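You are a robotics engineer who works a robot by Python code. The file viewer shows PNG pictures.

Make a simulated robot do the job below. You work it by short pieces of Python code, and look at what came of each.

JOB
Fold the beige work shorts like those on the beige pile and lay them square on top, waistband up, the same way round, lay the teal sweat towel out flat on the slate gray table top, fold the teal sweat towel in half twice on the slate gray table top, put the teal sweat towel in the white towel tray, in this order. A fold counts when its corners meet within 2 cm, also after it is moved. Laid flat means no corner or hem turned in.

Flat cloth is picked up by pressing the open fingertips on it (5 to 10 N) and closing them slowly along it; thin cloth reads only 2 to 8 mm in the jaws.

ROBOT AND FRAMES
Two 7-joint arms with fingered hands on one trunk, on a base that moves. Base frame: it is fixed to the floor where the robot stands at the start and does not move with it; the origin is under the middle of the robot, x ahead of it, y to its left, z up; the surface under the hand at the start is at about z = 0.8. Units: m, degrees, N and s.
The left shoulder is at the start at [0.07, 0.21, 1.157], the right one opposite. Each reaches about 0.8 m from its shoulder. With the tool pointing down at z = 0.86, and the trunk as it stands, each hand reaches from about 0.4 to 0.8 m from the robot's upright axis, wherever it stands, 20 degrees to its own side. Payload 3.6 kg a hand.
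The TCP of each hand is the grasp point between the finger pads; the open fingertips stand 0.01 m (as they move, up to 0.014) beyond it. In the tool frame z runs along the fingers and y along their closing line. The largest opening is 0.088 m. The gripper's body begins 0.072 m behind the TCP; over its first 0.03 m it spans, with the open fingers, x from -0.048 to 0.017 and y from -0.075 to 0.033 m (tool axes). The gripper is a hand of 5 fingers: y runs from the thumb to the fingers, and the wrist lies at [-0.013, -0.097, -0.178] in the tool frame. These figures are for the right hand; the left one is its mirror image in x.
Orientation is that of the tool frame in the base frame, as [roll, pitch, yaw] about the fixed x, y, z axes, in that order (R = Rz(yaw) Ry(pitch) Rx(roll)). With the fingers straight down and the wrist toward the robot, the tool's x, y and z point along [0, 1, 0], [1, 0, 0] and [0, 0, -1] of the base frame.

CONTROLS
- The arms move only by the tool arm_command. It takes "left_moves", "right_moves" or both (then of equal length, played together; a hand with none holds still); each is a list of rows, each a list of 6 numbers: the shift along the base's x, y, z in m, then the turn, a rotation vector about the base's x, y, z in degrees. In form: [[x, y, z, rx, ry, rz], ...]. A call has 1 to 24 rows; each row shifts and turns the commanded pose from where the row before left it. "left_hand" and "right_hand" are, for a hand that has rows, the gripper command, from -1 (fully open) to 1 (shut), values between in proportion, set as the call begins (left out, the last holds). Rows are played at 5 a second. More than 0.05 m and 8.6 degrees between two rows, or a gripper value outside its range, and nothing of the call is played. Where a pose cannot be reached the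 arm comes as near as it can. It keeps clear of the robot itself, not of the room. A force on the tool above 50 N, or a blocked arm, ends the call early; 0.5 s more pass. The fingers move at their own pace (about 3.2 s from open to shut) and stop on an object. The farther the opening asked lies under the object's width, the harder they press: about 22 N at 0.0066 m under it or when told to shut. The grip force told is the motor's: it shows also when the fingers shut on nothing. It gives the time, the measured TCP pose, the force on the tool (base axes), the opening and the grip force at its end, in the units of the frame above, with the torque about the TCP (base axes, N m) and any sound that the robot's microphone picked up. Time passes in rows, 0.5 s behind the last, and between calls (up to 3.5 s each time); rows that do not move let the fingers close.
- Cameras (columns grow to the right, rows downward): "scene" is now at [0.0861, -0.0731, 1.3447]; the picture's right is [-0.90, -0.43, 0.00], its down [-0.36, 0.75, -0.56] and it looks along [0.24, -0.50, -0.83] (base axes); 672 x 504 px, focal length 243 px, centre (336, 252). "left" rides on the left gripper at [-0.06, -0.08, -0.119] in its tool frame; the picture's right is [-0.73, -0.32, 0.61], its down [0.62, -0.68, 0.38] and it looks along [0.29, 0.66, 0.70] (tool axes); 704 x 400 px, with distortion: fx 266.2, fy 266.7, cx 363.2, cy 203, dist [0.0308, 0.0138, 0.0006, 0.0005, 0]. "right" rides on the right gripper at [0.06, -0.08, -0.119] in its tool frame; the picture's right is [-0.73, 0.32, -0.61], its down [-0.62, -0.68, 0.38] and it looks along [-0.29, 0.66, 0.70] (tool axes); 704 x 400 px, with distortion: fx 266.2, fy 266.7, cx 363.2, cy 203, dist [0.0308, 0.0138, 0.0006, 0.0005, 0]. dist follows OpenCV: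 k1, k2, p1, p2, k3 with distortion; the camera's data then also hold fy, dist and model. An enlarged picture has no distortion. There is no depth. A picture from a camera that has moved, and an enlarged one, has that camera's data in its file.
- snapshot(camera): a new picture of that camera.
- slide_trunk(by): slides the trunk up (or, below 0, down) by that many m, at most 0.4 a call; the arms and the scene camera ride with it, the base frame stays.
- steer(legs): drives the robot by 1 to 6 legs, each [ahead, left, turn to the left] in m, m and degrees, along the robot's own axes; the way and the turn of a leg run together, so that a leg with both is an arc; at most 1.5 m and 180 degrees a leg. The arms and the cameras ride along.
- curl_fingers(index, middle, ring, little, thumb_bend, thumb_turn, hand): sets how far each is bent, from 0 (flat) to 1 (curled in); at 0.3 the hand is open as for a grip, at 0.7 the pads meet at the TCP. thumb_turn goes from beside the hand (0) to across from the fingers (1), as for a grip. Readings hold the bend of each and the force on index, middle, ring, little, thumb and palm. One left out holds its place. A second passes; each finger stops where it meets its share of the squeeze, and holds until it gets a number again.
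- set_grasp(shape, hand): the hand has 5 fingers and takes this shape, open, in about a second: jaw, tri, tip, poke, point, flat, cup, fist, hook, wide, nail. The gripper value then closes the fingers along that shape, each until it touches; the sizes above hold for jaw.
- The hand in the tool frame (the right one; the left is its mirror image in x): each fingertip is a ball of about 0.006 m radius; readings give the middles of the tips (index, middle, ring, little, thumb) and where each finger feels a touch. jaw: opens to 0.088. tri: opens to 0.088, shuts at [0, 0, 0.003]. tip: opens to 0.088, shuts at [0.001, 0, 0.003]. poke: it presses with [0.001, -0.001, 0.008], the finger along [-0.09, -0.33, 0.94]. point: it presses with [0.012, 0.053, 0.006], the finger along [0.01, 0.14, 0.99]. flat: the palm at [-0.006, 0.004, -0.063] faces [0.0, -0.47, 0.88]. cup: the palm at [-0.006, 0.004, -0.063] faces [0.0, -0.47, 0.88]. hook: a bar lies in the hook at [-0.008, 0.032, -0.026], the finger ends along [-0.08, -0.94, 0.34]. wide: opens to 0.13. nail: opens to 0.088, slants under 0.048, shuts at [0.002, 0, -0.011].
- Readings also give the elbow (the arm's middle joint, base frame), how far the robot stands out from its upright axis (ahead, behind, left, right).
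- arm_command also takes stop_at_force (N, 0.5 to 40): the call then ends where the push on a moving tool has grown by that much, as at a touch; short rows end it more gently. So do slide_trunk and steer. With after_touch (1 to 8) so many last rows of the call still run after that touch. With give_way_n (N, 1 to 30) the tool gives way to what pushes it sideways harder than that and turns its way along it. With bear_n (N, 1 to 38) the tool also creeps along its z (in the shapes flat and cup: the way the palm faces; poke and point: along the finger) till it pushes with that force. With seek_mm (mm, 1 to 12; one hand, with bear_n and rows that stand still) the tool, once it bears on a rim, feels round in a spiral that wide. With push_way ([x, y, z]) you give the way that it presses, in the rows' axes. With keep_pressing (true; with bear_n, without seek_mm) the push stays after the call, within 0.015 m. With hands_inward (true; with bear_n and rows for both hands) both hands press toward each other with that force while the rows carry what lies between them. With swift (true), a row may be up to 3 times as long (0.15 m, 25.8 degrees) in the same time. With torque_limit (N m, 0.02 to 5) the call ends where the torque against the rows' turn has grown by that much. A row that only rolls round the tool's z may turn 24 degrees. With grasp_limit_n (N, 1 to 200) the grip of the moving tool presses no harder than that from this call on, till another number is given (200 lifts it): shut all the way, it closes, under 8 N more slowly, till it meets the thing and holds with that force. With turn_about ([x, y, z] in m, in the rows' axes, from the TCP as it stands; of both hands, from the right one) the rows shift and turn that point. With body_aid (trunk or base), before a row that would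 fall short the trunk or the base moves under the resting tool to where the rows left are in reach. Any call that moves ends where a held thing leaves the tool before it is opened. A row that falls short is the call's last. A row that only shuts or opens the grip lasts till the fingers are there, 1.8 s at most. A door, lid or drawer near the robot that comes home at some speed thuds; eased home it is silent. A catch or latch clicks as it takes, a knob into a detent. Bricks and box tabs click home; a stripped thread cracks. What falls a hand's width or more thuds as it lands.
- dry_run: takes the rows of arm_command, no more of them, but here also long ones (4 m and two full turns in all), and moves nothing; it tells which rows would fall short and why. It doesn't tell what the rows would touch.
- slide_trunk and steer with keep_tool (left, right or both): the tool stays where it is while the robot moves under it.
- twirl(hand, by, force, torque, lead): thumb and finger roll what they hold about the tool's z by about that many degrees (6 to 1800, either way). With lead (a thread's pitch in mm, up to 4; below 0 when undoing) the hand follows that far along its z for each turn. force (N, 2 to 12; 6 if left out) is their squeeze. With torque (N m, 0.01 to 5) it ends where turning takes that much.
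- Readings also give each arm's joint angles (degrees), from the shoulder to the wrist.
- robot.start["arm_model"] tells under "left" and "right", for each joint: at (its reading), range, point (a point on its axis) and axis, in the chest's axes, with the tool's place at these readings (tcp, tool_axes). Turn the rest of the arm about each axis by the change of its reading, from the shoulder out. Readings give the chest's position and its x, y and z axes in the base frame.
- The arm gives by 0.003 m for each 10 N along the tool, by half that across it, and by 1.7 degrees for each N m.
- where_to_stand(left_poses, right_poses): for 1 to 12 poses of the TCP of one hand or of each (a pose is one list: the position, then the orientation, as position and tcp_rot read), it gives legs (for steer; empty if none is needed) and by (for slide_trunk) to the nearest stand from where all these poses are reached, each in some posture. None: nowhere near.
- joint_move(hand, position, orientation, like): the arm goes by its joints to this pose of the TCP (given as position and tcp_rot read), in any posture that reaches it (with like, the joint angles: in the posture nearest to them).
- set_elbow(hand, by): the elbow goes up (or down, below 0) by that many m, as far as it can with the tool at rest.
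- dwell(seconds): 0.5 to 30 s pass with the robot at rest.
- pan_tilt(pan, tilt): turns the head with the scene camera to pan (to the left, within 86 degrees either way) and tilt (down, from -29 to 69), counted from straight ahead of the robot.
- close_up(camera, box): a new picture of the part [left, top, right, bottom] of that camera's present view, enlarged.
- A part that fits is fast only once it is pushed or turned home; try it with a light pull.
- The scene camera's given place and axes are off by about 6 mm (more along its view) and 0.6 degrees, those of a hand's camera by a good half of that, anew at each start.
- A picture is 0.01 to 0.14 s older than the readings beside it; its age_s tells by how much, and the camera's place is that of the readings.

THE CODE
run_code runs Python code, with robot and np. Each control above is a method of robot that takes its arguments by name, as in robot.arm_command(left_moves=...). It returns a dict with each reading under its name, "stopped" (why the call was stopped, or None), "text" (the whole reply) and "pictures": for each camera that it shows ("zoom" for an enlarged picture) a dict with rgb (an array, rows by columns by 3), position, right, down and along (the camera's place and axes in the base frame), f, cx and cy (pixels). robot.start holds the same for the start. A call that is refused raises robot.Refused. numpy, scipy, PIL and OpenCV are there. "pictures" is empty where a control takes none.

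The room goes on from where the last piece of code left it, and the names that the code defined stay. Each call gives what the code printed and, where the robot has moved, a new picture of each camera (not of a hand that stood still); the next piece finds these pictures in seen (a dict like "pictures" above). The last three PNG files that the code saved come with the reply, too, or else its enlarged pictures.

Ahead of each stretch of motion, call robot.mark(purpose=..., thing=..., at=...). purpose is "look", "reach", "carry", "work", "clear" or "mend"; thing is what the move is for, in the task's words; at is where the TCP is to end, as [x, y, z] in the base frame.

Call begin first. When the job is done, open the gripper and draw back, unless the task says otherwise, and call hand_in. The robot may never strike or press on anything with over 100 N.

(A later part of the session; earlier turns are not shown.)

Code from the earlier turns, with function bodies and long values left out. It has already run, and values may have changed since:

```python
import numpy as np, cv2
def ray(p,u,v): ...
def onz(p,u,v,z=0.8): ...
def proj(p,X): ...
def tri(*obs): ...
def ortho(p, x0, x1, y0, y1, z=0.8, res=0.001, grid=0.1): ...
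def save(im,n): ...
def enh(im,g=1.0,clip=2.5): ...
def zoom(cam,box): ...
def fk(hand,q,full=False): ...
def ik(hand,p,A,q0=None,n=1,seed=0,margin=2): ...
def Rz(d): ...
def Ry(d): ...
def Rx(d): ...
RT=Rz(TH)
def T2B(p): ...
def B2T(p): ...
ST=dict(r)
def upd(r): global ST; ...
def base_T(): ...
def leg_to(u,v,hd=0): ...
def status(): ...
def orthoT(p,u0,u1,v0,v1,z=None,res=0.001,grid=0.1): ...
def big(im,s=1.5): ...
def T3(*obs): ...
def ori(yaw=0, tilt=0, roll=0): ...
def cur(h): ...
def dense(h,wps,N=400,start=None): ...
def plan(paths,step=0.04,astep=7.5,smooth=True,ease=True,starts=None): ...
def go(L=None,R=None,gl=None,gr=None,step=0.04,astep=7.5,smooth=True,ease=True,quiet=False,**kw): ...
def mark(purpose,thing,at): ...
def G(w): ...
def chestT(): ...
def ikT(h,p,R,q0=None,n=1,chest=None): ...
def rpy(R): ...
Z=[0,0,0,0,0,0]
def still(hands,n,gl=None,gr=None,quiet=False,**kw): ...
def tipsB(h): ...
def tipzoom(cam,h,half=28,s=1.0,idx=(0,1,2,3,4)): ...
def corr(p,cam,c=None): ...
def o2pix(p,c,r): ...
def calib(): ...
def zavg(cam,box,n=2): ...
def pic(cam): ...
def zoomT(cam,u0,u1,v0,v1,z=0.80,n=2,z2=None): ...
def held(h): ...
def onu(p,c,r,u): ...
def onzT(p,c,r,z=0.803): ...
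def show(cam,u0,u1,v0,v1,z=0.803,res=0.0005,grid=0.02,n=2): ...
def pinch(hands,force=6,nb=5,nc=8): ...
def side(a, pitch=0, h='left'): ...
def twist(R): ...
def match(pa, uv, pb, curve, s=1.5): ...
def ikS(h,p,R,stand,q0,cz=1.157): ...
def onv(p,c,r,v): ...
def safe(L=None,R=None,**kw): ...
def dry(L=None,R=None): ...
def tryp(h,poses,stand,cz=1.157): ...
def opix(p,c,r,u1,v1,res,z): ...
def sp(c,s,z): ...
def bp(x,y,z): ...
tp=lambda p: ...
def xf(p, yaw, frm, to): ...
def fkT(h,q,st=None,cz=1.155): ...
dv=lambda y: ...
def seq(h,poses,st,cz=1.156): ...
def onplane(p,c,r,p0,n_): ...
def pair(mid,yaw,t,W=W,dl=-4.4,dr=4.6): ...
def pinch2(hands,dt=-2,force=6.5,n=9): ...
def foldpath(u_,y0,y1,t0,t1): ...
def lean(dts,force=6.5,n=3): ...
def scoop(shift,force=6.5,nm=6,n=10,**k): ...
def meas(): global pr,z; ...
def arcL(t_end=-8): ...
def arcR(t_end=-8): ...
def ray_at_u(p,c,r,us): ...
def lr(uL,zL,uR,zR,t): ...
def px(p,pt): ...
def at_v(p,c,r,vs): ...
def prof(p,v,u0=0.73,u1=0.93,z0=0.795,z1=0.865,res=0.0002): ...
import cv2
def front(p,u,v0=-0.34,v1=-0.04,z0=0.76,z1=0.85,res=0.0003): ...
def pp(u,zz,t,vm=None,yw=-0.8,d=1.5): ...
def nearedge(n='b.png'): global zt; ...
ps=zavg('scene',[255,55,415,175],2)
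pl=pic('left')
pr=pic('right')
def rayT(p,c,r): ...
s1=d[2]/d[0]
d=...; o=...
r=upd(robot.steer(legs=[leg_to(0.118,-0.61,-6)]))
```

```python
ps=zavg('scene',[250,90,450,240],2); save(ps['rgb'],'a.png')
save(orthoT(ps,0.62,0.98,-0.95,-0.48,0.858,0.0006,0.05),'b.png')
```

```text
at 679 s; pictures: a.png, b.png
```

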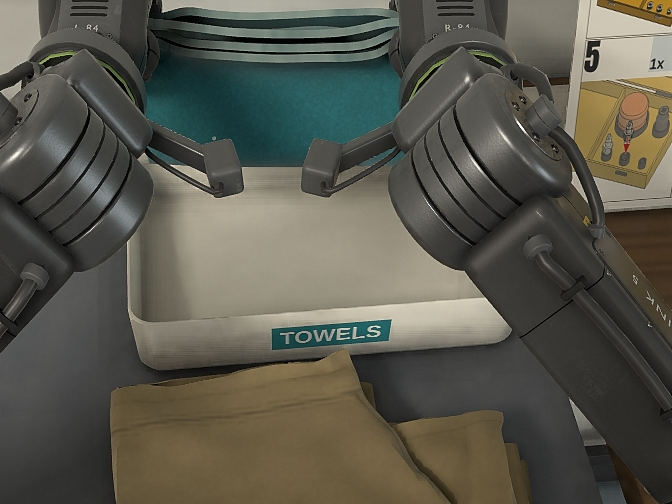

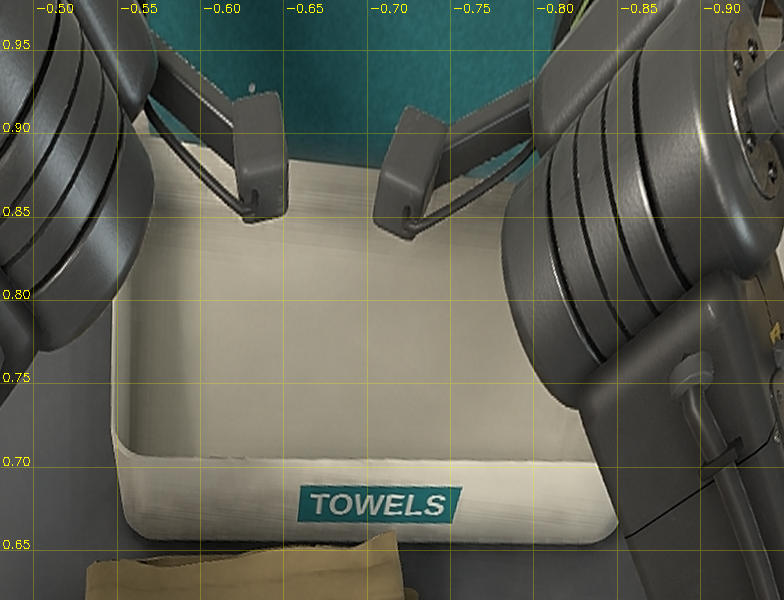

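```python
VM=-0.714
mark('carry','teal sweat towel',[0.842,VM,0.884])
lay=[pp(0.85,1.01,50),pp(0.882,0.965,50),pp(0.882,0.935,50),pp(0.868,0.911,49),pp(0.842,0.884,44)]
r=safe(L=[w[0] for w in lay],R=[w[1] for w in lay],step=0.016)
print(held('left'),held('right'))
ps=zavg('scene',[260,100,440,235],2); save(ps['rgb'],'a.png')
```

```text
every row is in reach
["left joints allow a turn about the tool's z of: [90.0, -70.0]", "right joints allow a turn about the tool's z of: [120.0, -110.0]"]
t 683.2 base T [ 0.118 -0.603 -5.856] chest z 1.1568 stopped None
  left T [ 0.8432 -0.6274  0.8839] rot [135.9, -0.1, 70.8] F [-1.0, -1.0, 0.2] w 0.0 g 22.1 ff [0.1, 0.0, 0.0, 0.0, 0.1, 0.1] q [42.4, 7.3, -47.7, 68.7, -37.9, -45.3, 73.6]
  right T [ 0.8403 -0.7993  0.8835] rot [135.9, -0.1, 74.1] F [2.1, 1.1, 1.1] w 0.0 g 22.5 ff [0.0, 0.0, 0.0, 0.1, 0.1, 0.0] q [39.6, 16.0, -38.2, 70.5, -21.7, -25.8, 56.6]
gap 0.0188/0.0170 grip 22.1 gap 0.0185/0.0165 grip 22.5
at 683 s; pictures: scene, right, left, a.png
```

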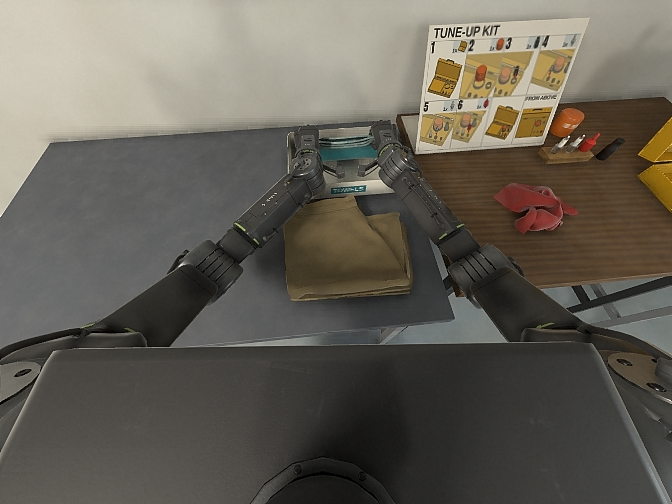

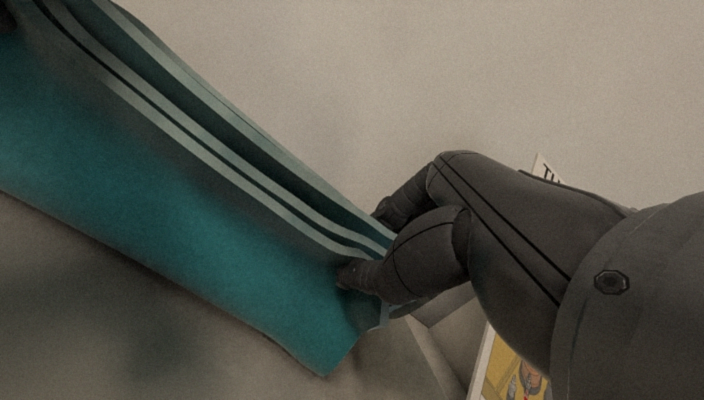

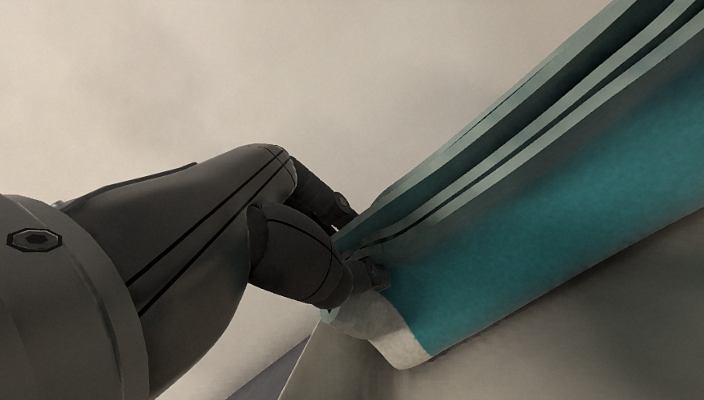

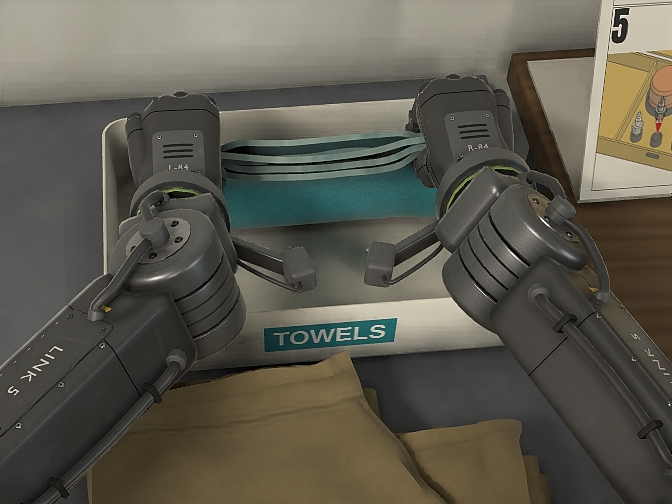

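```python
pl=pic('left'); pr=pic('right')
for p,c,r in [(pl,700,212),(pl,600,264),(pl,500,320),(pl,400,369),(pr,10,197),(pr,100,243),(pr,200,300),(pr,325,376),(ps,270,227),(ps,400,218)]:
    print(onzT(p,c,r,0.807).round(4))
a=zavg('left',[290,230,530,400],2); b=zavg('right',[200,230,480,400],2)
save(enh(a['rgb']),'a.png'); save(enh(b['rgb']),'b.png')
```

```text
[ 0.8461 -0.7571  0.807 ]
[ 0.8471 -0.7153  0.807 ]
[ 0.8485 -0.6592  0.807 ]
[ 0.8584 -0.5856  0.807 ]
[ 0.8492 -0.6565  0.807 ]
[ 0.8492 -0.6929  0.807 ]
[ 0.8478 -0.7476  0.807 ]
[ 0.8455 -0.8387  0.807 ]
[ 0.8476 -0.6811  0.807 ]
[ 0.8458 -0.793   0.807 ]
at 683 s; pictures: a.png, b.png
```

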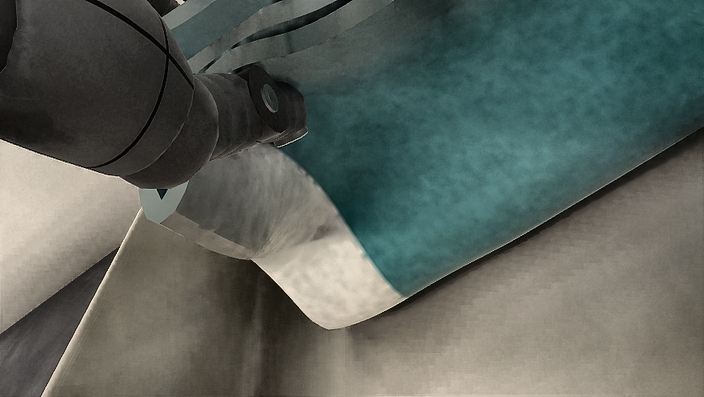

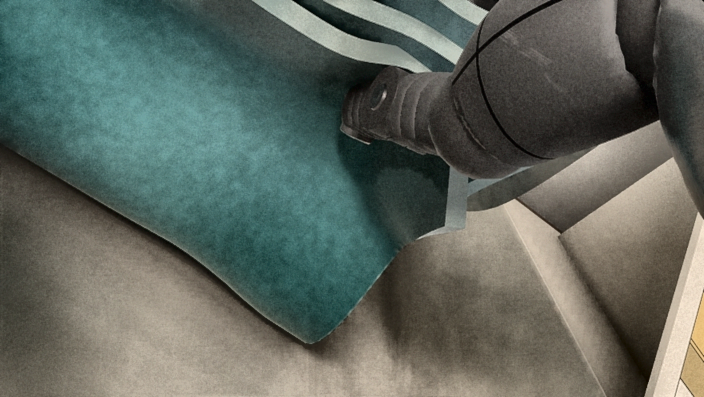

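```python
def onv(p,c,r,v):
    o,d=rayT(p,c,r); t=(v-o[1])/d[1]; return o+t*d
for c,r in [(315,343),(340,322),(365,287),(400,246),(425,235),(462,228)]:
    print('R',onv(b,c,r,-0.8387).round(4))
for c,r in [(330,328),(305,315),(280,288),(255,260),(210,248),(160,224)]:
    print('L',onv(a,c,r,-0.586).round(4))
for c,r in [(402,296),(380,270),(350,232),(320,190),(285,152)]:
    print('Lstripe',onv(a,c,r,-0.611).round(4))
print(onzT(a,402,296,0.807))
```

```text
R [ 0.8457 -0.8387  0.8067]
R [ 0.8436 -0.8387  0.8169]
R [ 0.8458 -0.8387  0.8277]
R [ 0.8465 -0.8387  0.8425]
R [ 0.8413 -0.8387  0.8512]
R [ 0.8317 -0.8387  0.8622]
L [ 0.8578 -0.586   0.8071]
L [ 0.8529 -0.586   0.8173]
L [ 0.8528 -0.586   0.8276]
L [ 0.8529 -0.586   0.8379]
L [ 0.8417 -0.586   0.8528]
L [ 0.8334 -0.586   0.8683]
Lstripe [ 0.8532 -0.611   0.8071]
Lstripe [ 0.8538 -0.611   0.816 ]
Lstripe [ 0.8558 -0.611   0.8281]
Lstripe [ 0.8594 -0.611   0.8405]
Lstripe [ 0.859  -0.611   0.8548]
[ 0.8534 -0.6109  0.807 ]
at 683 s; pictures: none, as the robot has not moved
```

```python
mark('carry','teal sweat towel',[0.793,VM,0.841])
lay=[pp(0.815,0.859,36),pp(0.793,0.841,28)]
r=safe(L=[w[0] for w in lay],R=[w[1] for w in lay],step=0.012)
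print(held('left'),held('right'))
ps=zavg('scene',[260,100,440,235],2); save(ps['rgb'],'a.png')
```

```text
every row is in reach
["left joints allow a turn about the tool's z of: [70.0, -50.0]", "right joints allow a turn about the tool's z of: [90.0, -40.0]"]
t 685.2 base T [ 0.118 -0.603 -5.856] chest z 1.1565 stopped None
  left T [ 0.7938 -0.6286  0.8407] rot [151.8, -0.1, 71.1] F [-0.4, -0.2, 0.5] w 0.0 g 21.6 ff [0.0, 0.0, 0.0, 0.1, 0.0, 0.0] q [39.6, 9.2, -48.5, 77.2, -18.6, -57.2, 60.2]
  right T [ 0.7918 -0.8004  0.8414] rot [152.0, -0.2, 74.0] F [1.9, 0.7, 0.4] w 0.0 g 22.0 ff [0.0, 0.0, 0.0, 0.0, 0.0, 0.0] q [40.2, 23.4, -46.5, 79.8, 0.8, -41.7, 47.3]
gap 0.0184/0.0164 grip 21.6 gap 0.0193/0.0165 grip 22.0
at 685 s; pictures: scene, right, left, a.png
```

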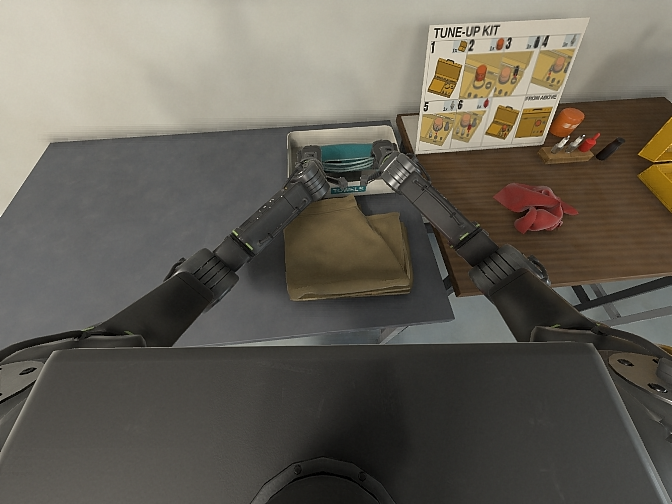

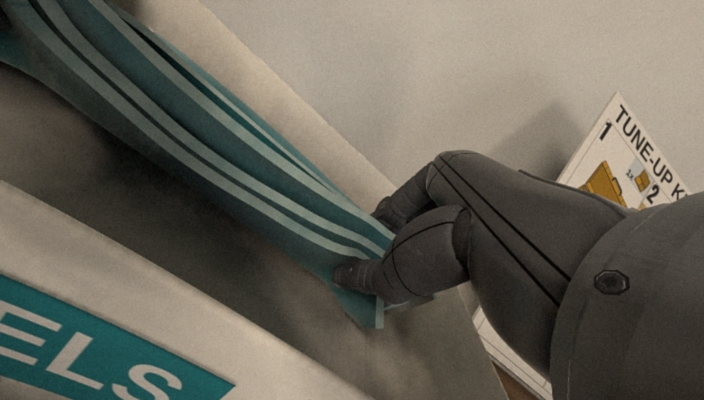

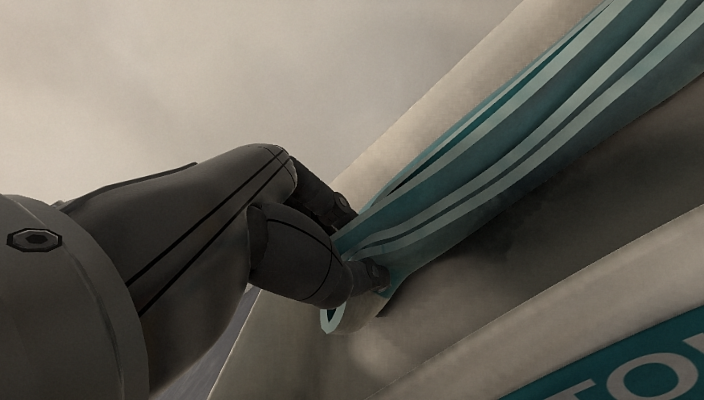

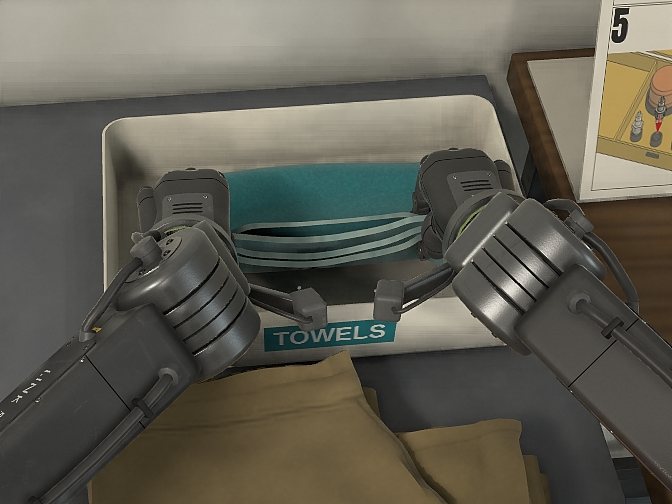

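```python
pl=pic('left'); pr=pic('right')
print('fold',onzT(ps,270,167,0.825),onzT(ps,400,163,0.825))
print('contact',onzT(ps,270,272,0.807),onzT(ps,400,262,0.807))
for p,c,r in [(pl,700,75),(pl,600,140),(pl,500,220),(pl,380,315),(pr,10,65),(pr,100,125),(pr,200,190),(pr,330,290),(pr,365,328)]:
    print(onzT(p,c,r,0.809).round(4))
print(tipsB('left')@RT)
```

```text
fold [ 0.8995 -0.687   0.825 ] [ 0.8919 -0.7991  0.825 ]
contact [ 0.7953 -0.6756  0.807 ] [ 0.7943 -0.7841  0.807 ]
[ 0.7939 -0.7894  0.809 ]
[ 0.7959 -0.752   0.809 ]
[ 0.7902 -0.6947  0.809 ]
[ 0.7847 -0.6092  0.809 ]
[ 0.7977 -0.6269  0.809 ]
[ 0.7972 -0.6608  0.809 ]
[ 0.7994 -0.7103  0.809 ]
[ 0.7931 -0.805   0.809 ]
[ 0.7829 -0.8354  0.809 ]
[[ 0.8    -0.6337  0.8397]
 [ 0.7993 -0.6157  0.838 ]
 [ 0.7947 -0.6061  0.8387]
 [ 0.7903 -0.5924  0.8499]
 [ 0.7832 -0.6284  0.8324]]
at 685 s; pictures: none, as the robot has not moved
```

```python
w=pp(0.781,0.839,21)
dry([w[0]],[w[1]])
rows=plan({'left':[w[0]],'right':[w[1]]},0.003,1.5)
print(len(rows['left']))
mark('clear','teal sweat towel',[0.781,VM,0.839])
r=upd(robot.arm_command(left_moves=[Z]*4+rows['left'].round(5).tolist()+[Z]*2,right_moves=[Z]*4+rows['right'].round(5).tolist()+[Z]*2,left_hand=G(0.082),right_hand=G(0.082)))
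status()
print(tipsB('left')@RT)
ps=zavg('scene',[260,100,440,235],2); save(ps['rgb'],'a.png')
```

```text
every row is in reach
6
t 688.4 base T [ 0.118 -0.603 -5.856] chest z 1.1565 stopped None
  left T [ 0.7823 -0.6284  0.8393] rot [159.0, 0.4, 71.2] F [-0.2, 0.1, -0.1] w 0.0792 g 0.0 ff [0.1, 0.1, 0.0, 0.0, 0.0, 0.0] q [40.6, 9.1, -47.1, 78.7, -9.8, -62.7, 54.5]
  right T [ 0.7795 -0.8004  0.8388] rot [158.8, 0.2, 74.0] F [1.2, 0.8, 0.0] w 0.081 g 0.0 ff [0.0, 0.1, 0.1, 0.0, 0.0, 0.0] q [42.4, 24.5, -48.1, 81.3, 9.4, -48.7, 43.0]
[[ 0.8266 -0.635   0.853 ]
 [ 0.8274 -0.621   0.8523]
 [ 0.8266 -0.6069  0.8563]
 [ 0.8197 -0.5931  0.8691]
 [ 0.7387 -0.6266  0.82  ]]
at 688 s; pictures: scene, right, left, a.png
```

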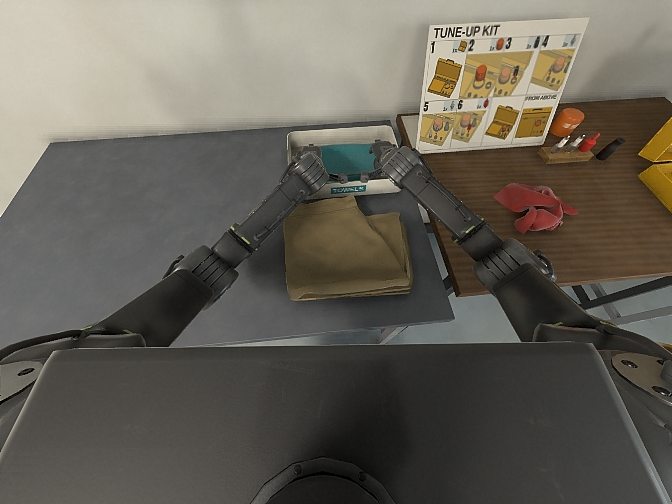

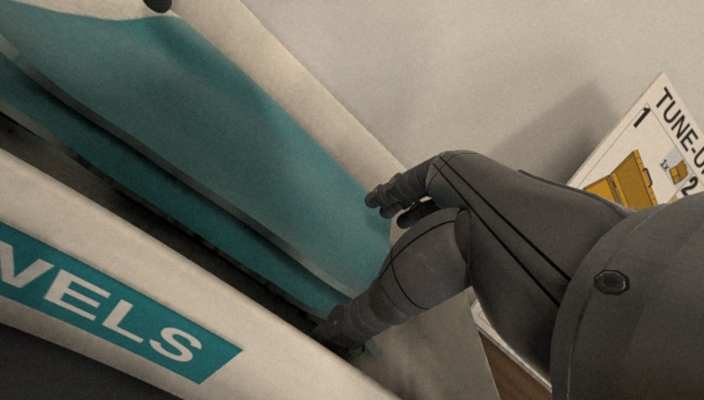

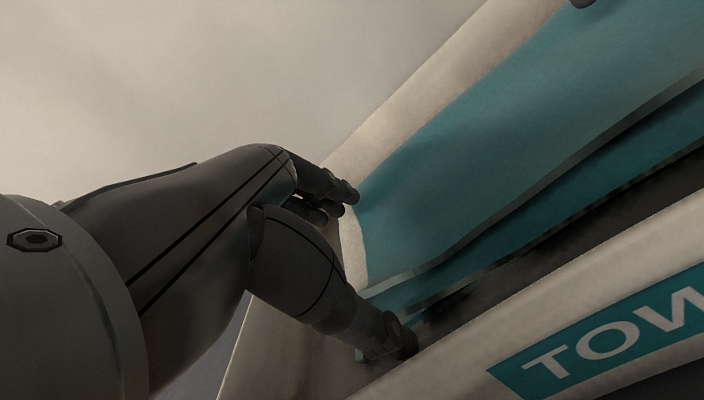

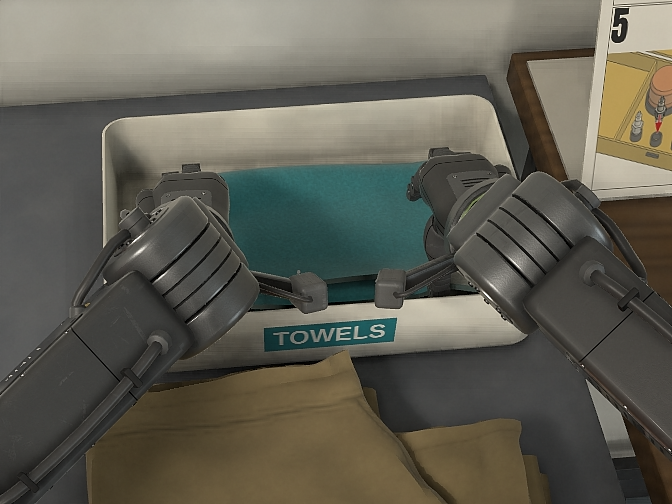

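```python
a=zavg('left',[320,220,560,390],4); b=zavg('right',[180,200,420,380],4)
save(enh(a['rgb']),'a.png'); save(enh(b['rgb']),'b.png')
```

```text
at 688 s; pictures: a.png, b.png
```

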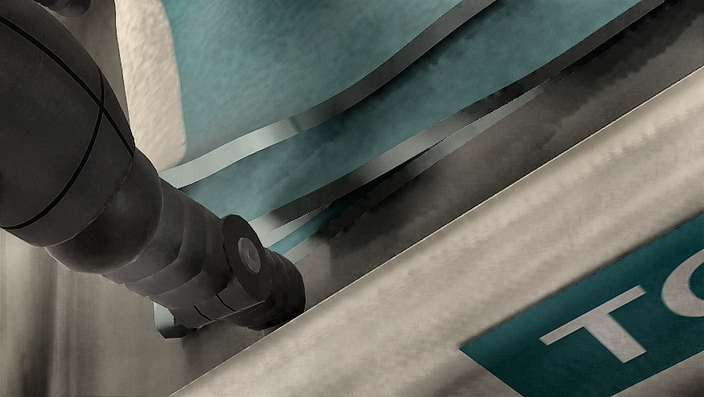

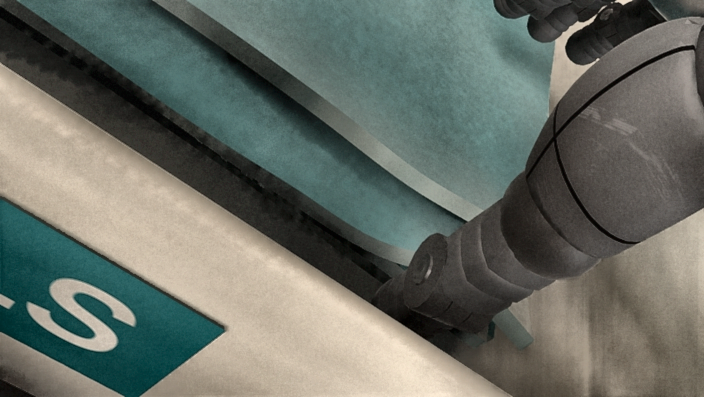

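```python
mark('clear','teal sweat towel',[0.781,VM,0.885])
up=[pp(0.779,0.86,21),pp(0.781,0.885,25)]
r=safe(L=[w[0] for w in up],R=[w[1] for w in up],step=0.012)
a=zavg('left',[320,200,600,400],4); b=zavg('right',[160,200,440,400],4)
save(enh(a['rgb']),'a.png'); save(enh(b['rgb']),'b.png')
```

```text
every row is in reach
["left joints allow a turn about the tool's z of: [130.0, -40.0]", "right joints allow a turn about the tool's z of: [70.0, -120.0]"]
t 690.0 base T [ 0.118 -0.603 -5.856] chest z 1.1556 stopped None
  left T [ 0.7822 -0.6274  0.8853] rot [155.2, -0.5, 70.7] F [-0.5, 0.7, -0.4] w 0.0792 g 0.0 ff [0.0, 0.0, 0.0, 0.0, 0.0, 0.1] q [41.8, 10.2, -46.3, 85.3, -10.6, -66.7, 52.4]
  right T [ 0.7796 -0.8     0.8854] rot [155.4, 0.1, 74.0] F [1.9, 0.8, 0.0] w 0.081 g 0.0 ff [0.0, 0.0, 0.0, 0.1, 0.0, 0.1] q [44.3, 26.8, -47.5, 87.7, 9.5, -52.3, 44.3]
at 690 s; pictures: scene, right, left, a.png, b.png
```

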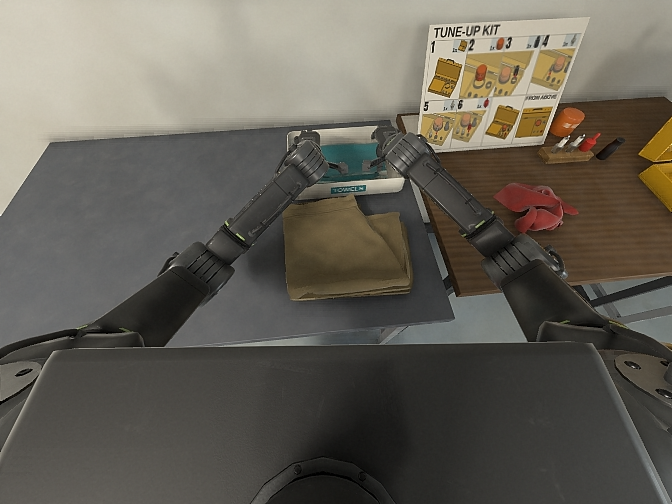

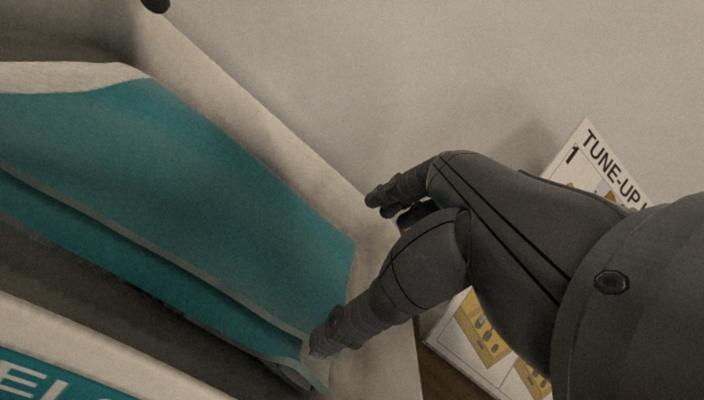

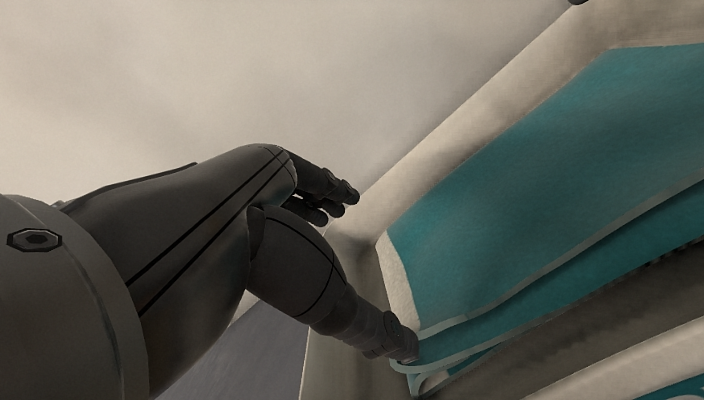

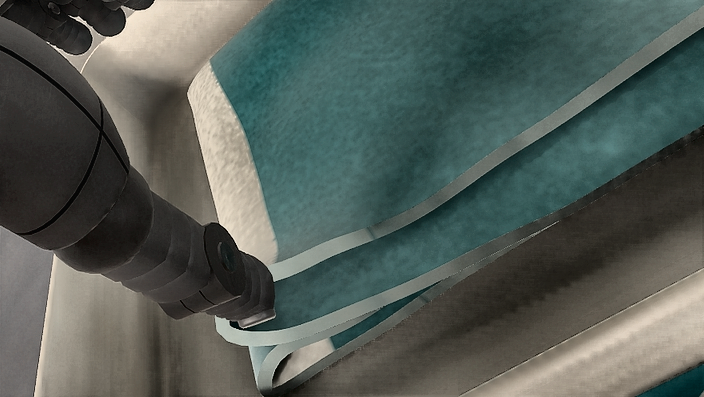

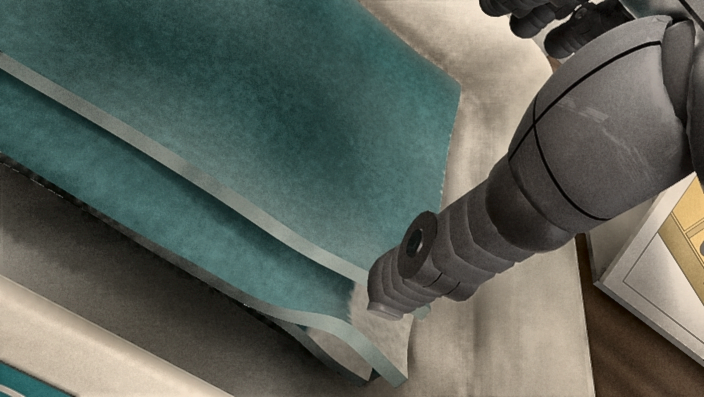

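```python
A1,B1=a,b; PL1,PR1=pic('left'),pic('right')
for nm,(c,r),z in [('3rd top',(407,378),0.82),('3rd bot',(393,386),0.816),('top',(431,307),0.826),('top bot',(419,319),0.822),('low',(366,387),0.806)]:
    print(nm,onzT(B1,c,r,z).round(4))
def campose(h,p,R,ref):
    # predicted picture dict for hand h at table pose p,R
    p0,R0=cur(h); D=R@R0.T; q=dict(ref)
    q['position']=T2B(np.array(p)+D@(B2T(ref['position'])-p0))
    for k in('right','down','along'): q[k]=RT@(D@(RT.T@np.array(ref[k])))
    return q
for du,dv,dz,t in [(0,0.04,0.02,25),(-0.02,0.05,0.025,26),(-0.02,0.07,0.03,26),(-0.04,0.07,0.03,28)]:
    q=campose('right',[0.78+du,-0.8-dv,0.885+dz],ori(0.7,t),PR1); ql=campose('left',[0.782+du,-0.628+dv,0.885+dz],ori(-2.3,t),PL1)
    print(du,dv,dz,t,[np.round(px(q,x)) for x in([0.745,-0.84,0.815],[0.765,-0.84,0.825],[0.745,-0.81,0.805])],[np.round(px(ql,x)) for x in([0.745,-0.59,0.81],[0.765,-0.59,0.825])])
```

```text
3rd top [ 0.7475 -0.8384  0.82  ]
3rd bot [ 0.746  -0.8366  0.816 ]
top [ 0.7677 -0.8394  0.826 ]
top bot [ 0.7648 -0.8381  0.822 ]
low [ 0.7481 -0.8335  0.806 ]
0 0.04 0.02 25 [array([252., 380.]), array([273., 341.]), array([198., 364.])] [array([488., 386.]), array([459., 342.])]
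-0.02 0.05 0.025 26 [array([247., 347.]), array([267., 314.]), array([198., 331.])] [array([491., 351.]), array([465., 313.])]
-0.02 0.07 0.03 26 [array([216., 335.]), array([238., 302.]), array([164., 319.])] [array([523., 338.]), array([494., 301.])]
-0.04 0.07 0.03 28 [array([228., 314.]), array([248., 286.]), array([181., 299.])] [array([508., 317.]), array([482., 284.])]
at 690 s; pictures: none, as the robot has not moved
```

```python
mark('clear','teal sweat towel',[0.76,-0.852,0.91])
r=safe(L=[([0.762,-0.574,0.91],ori(-2.3,28))],R=[([0.76,-0.852,0.91],ori(0.7,27))],step=0.02)
A2=zavg('left',[420,265,590,385],6); B2=zavg('right',[160,265,330,385],6)
save(enh(A2['rgb']),'a.png'); save(enh(B2['rgb']),'b.png')
S2=zavg('scene',[280,120,420,205],3); save(S2['rgb'],'c.png')
```

```text
every row is in reach
["left joints allow a turn about the tool's z of: [200.0, -40.0]", "right joints allow a turn about the tool's z of: [70.0, -130.0]"]
t 691.4 base T [ 0.118 -0.603 -5.856] chest z 1.1571 stopped None
  left T [ 0.7619 -0.5746  0.9101] rot [152.1, 0.0, 71.1] F [-0.5, 0.0, 0.0] w 0.0792 g 0.1 ff [0.0, 0.0, 0.0, 0.0, 0.0, 0.0] q [37.5, 19.8, -43.8, 99.3, -8.7, -68.9, 52.0]
  right T [ 0.7605 -0.852   0.91  ] rot [152.8, 0.2, 73.9] F [2.0, 1.1, 0.6] w 0.081 g 0.0 ff [0.1, 0.1, 0.0, 0.0, 0.0, 0.0] q [41.6, 36.0, -44.0, 95.4, 13.5, -50.2, 43.0]
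at 691 s; pictures: scene, right, left, a.png, b.png, c.png
```

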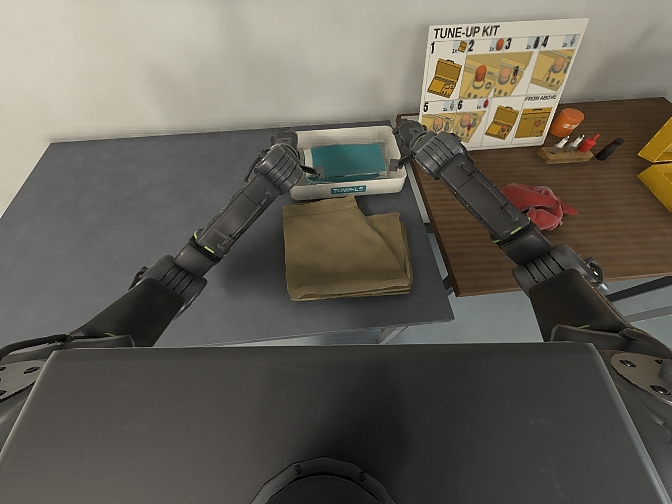

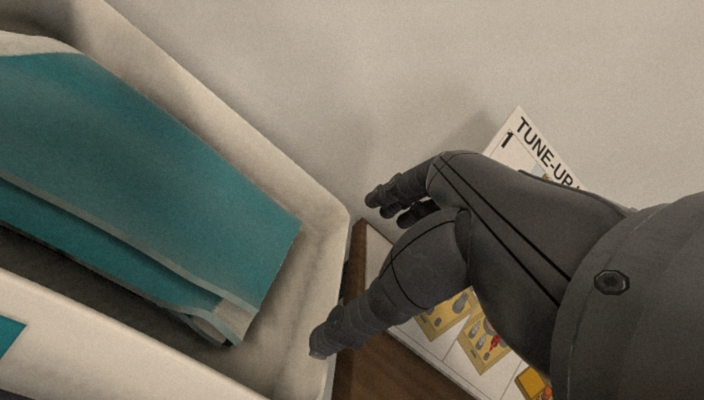

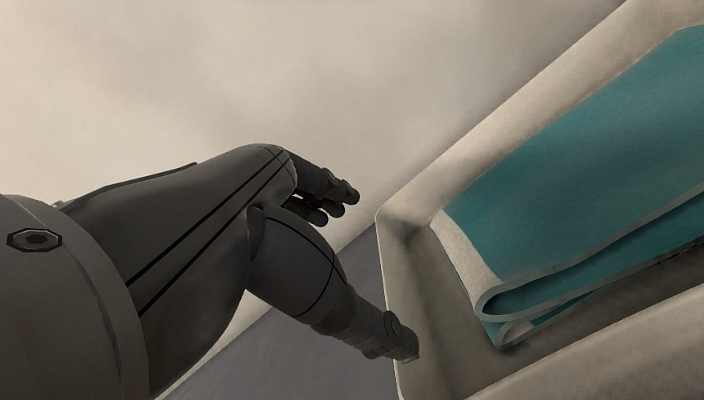

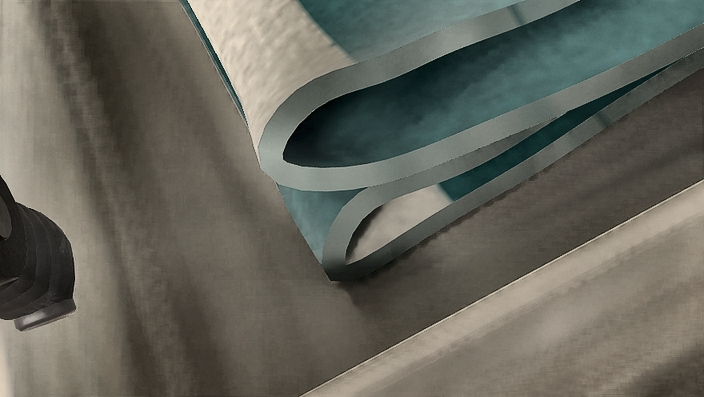

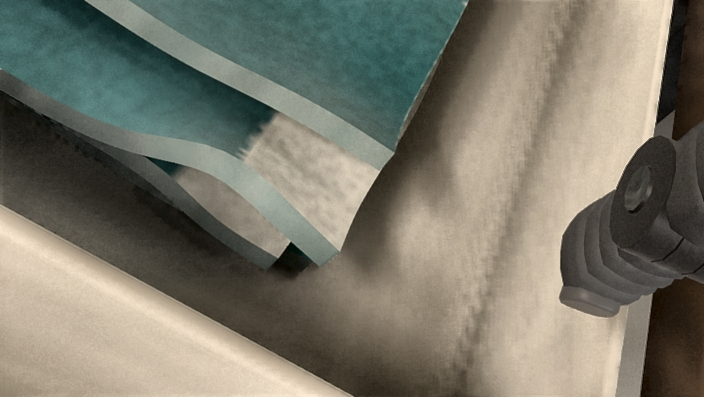

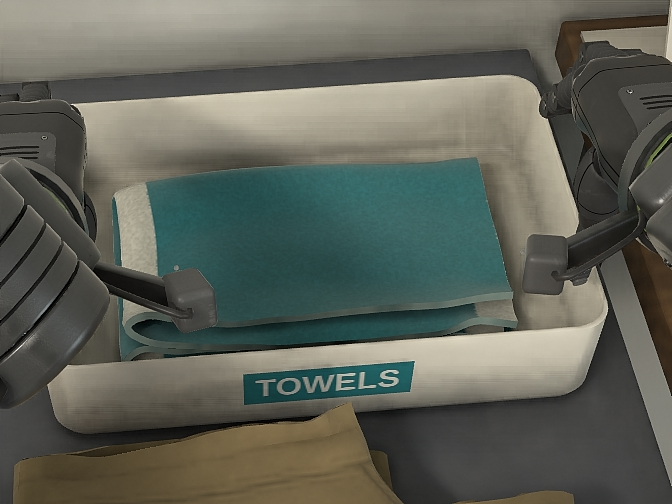

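```python
B3=zavg('right',[185,290,275,355],10)
def gam(im,g=0.6): return (255*(im/255.)**g).clip(0,255).astype(np.uint8)
save(enh(gam(B3['rgb'])),'a.png')
im=cv2.resize(gam(B1['rgb'])[260:397,270:470],None,fx=3.5,fy=3.5,interpolation=cv2.INTER_CUBIC); save(enh(im),'b.png')
S3=zavg('scene',[362,165,402,195],6); save(enh(S3['rgb']),'c.png')
```

```text
at 691 s; pictures: a.png, b.png, c.png
```

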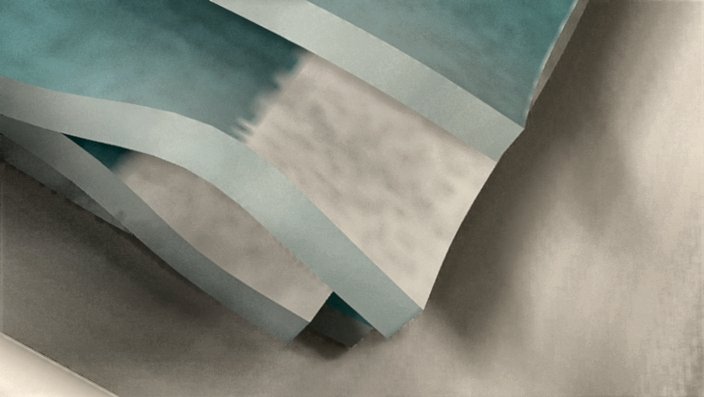

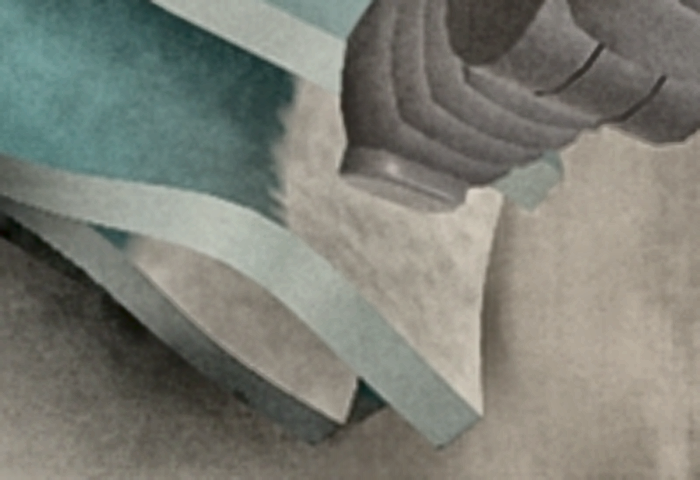

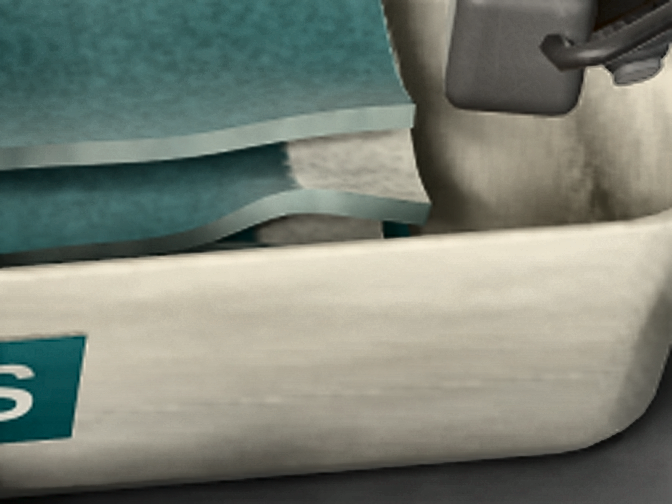

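```python
f=lambda x,y:(270+(x+0.5)/3.5-0.5,260+(y+0.5)/3.5-0.5)
pts={'L4 top':((524,128),f(563,180)),'L4 bot':((496,163),f(530,211)),'L3 top':((423,309),f(483,414)),'L3 bot':((388,338),f(440,449)),'L2 top':((310,321),f(345,424)),'L2 bot':((290,342),f(317,445))}
R_={}
for k,(p2,p1) in pts.items():
    X,e=T3((B3,*p2),(B1,*p1)); R_[k]=X; print(k,X,e)
print('with scene',T3((B3,524,128),(S3,416,104)),T3((B3,496,163),(S3,414,128)),T3((B3,423,309),(S3,431,204)),T3((B3,388,338),(S3,426,224)))
print('L1',onzT(B3,373,330,0.809),onzT(B3,350,347,0.805))
c4=(R_['L4 top']+R_['L4 bot'])/2;c3=(R_['L3 top']+R_['L3 bot'])/2;c2=(R_['L2 top']+R_['L2 bot'])/2;c1=(onzT(B3,373,330,0.809)+onzT(B3,350,347,0.805))/2
cs={'1':c1,'2':c2,'3':c3,'4':c4}
for i in cs:
    for j in cs:
        if i<j: print(i,j,np.round(cs[j]-cs[i],4),round(np.linalg.norm(cs[j]-cs[i]),4))
```

```text
L4 top [ 0.7606 -0.8342  0.8331] [0.0001 0.0001]
L4 bot [ 0.76   -0.8347  0.8279] [0.0002 0.0002]
L3 top [ 0.7445 -0.8354  0.8244] [0.0002 0.0002]
L3 bot [ 0.7431 -0.8346  0.8201] [0.0001 0.0001]
L2 top [ 0.7441 -0.8281  0.8153] [0.0002 0.0002]
L2 bot [ 0.7439 -0.8282  0.8114] [0.0001 0.0001]
with scene (array([ 0.7638, -0.8358,  0.829 ]), array([0.0006, 0.0006])) (array([ 0.7618, -0.8358,  0.8249]), array([0.0005, 0.0005])) (array([ 0.7475, -0.837 ,  0.8196]), array([0.0004, 0.0004])) (array([ 0.7441, -0.8355,  0.8182]), array([0.0005, 0.0005]))
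L1 [ 0.7506 -0.8358  0.809 ] [ 0.7505 -0.8355  0.805 ]
1 2 [-0.0066  0.0075  0.0063] 0.0118
1 3 [-0.0068  0.0007  0.0152] 0.0167
1 4 [0.0097 0.0012 0.0235] 0.0255
2 3 [-0.0002 -0.0069  0.0089] 0.0112
2 4 [ 0.0163 -0.0063  0.0172] 0.0245
3 4 [0.0165 0.0005 0.0082] 0.0185
at 691 s; pictures: none, as the robot has not moved
```

```python
print('L3 stripe',T3((B3,243,140),(B1,*f(285,228))),'L2 stripe',T3((B3,113,172),(B1,*f(125,255))))
B4=zavg('right',[220,185,330,300],8); save(enh(gam(B4['rgb'])),'a.png')
A3=zavg('left',[455,275,555,360],8); save(enh(gam(A3['rgb'])),'b.png')
im=cv2.resize(gam(A1['rgb'])[280:397,190:380],None,fx=3.5,fy=3.5,interpolation=cv2.INTER_CUBIC); save(enh(im),'c.png')
```

```text
L3 stripe (array([ 0.7472, -0.811 ,  0.8282]), array([0., 0.])) L2 stripe (array([ 0.7468, -0.804 ,  0.8161]), array([0.0001, 0.0001]))
at 691 s; pictures: a.png, b.png, c.png
```

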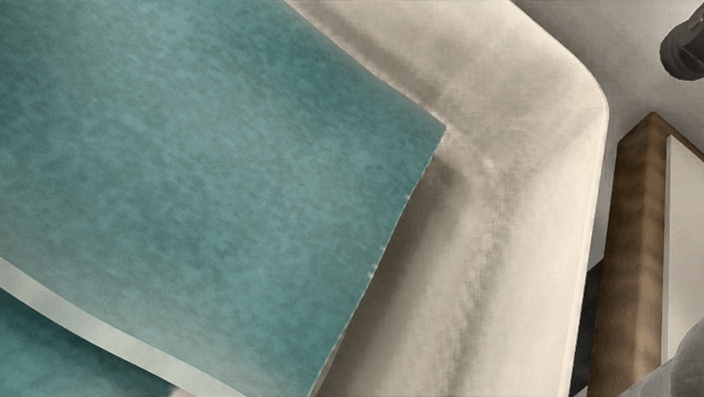

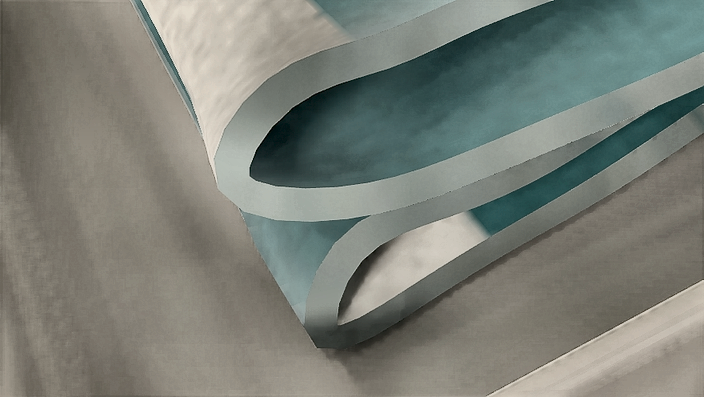

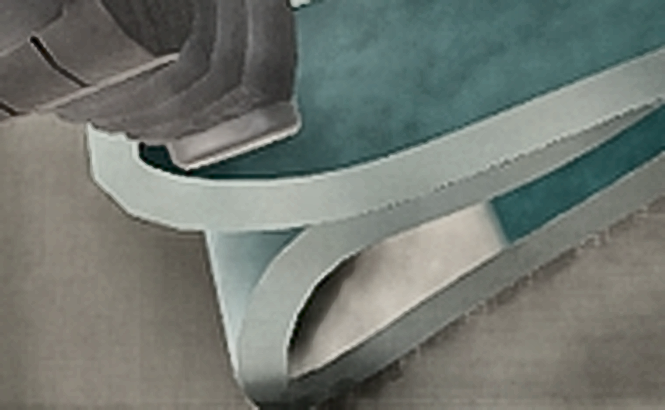

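```python
g=lambda x,y:(190+(x+0.5)/3.5-0.5,280+(y+0.5)/3.5-0.5)
for k,(p2,p1) in {'low inner':((339,325),g(288,378)),'up outer':((217,183),g(93,178)),'up inner':((251,177),g(140,165)),'L1 stripe':((490,235),g(512,245))}.items():
    print(k,T3((A3,*p2),(A1,*p1)))
print('far right top',T3((B4,446,125),(B1,461,90)),T3((B4,446,125),(S2,477,158)))
print('up outer w scene',T3((A3,217,183),(S2,123,325)),T3((A3,251,177),(S2,132,327)))
print('L4 stripe',T3((A3,352,42),(S2,158,306)))
```

```text
low inner (array([ 0.7499, -0.5944,  0.811 ]), array([0.0001, 0.0001]))
up outer (array([ 0.7568, -0.5949,  0.8349]), array([0.0003, 0.0003]))
up inner (array([ 0.7563, -0.5988,  0.8334]), array([0.0001, 0.0001]))
L1 stripe (array([ 0.7508, -0.6167,  0.8094]), array([0.0001, 0.0001]))
far right top (array([ 0.8777, -0.8349,  0.8346]), array([0.0012, 0.0012])) (array([ 0.8785, -0.835 ,  0.8355]), array([0.0001, 0.0001]))
up outer w scene (array([ 0.7591, -0.5943,  0.8327]), array([0., 0.])) (array([ 0.7539, -0.5996,  0.836 ]), array([0.0003, 0.0003]))
L4 stripe (array([ 0.7517, -0.6186,  0.8506]), array([0.0025, 0.0025]))
at 691 s; pictures: none, as the robot has not moved
```

```python
p0,R0=cur('right'); off=(tipsB('right')@RT)[4]-p0; print(off)
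Rr=ori(0.7,27)
W_=lambda u,v,z:(list(np.array([u,v,z])-off),Rr)
mark('reach','teal sweat towel',W_(0.780,-0.819,0.843)[0])
r=safe(R=[W_(0.755,-0.832,0.878),W_(0.779,-0.820,0.858),W_(0.781,-0.819,0.843)],step=0.018)
print((tipsB('right')@RT).round(4))
b=zavg('right',[220,270,420,400],4); save(enh(gam(b['rgb'])),'a.png')
S=zavg('scene',[352,150,412,195],4); save(enh(S['rgb']),'b.png')
```

```text
[-0.042  -0.0004 -0.0235]
every row is in reach
["right joints allow a turn about the tool's z of: [100.0, -30.0]"]
t 693.2 base T [ 0.118 -0.603 -5.856] chest z 1.1571 stopped None
  left T [ 0.7621 -0.5745  0.91  ] rot [152.1, 0.1, 71.1] F [-0.8, -0.1, 0.2] w 0.0792 g 0.1 ff [0.0, 0.1, 0.0, 0.0, 0.0, 0.0] q [37.5, 19.8, -43.8, 99.4, -8.8, -69.0, 52.0]
  right T [ 0.8235 -0.8177  0.866 ] rot [152.9, -0.4, 74.0] F [1.7, 0.6, 0.9] w 0.081 g 0.0 ff [0.0, 0.0, 0.1, 0.0, 0.1, 0.0] q [46.7, 22.3, -46.3, 72.3, 8.9, -40.0, 41.2]
[[ 0.8667 -0.8124  0.8833]
 [ 0.8672 -0.8258  0.8846]
 [ 0.8654 -0.8399  0.8873]
 [ 0.8559 -0.8532  0.8979]
 [ 0.7814 -0.8179  0.8426]]
at 693 s; pictures: scene, right, a.png, b.png
```

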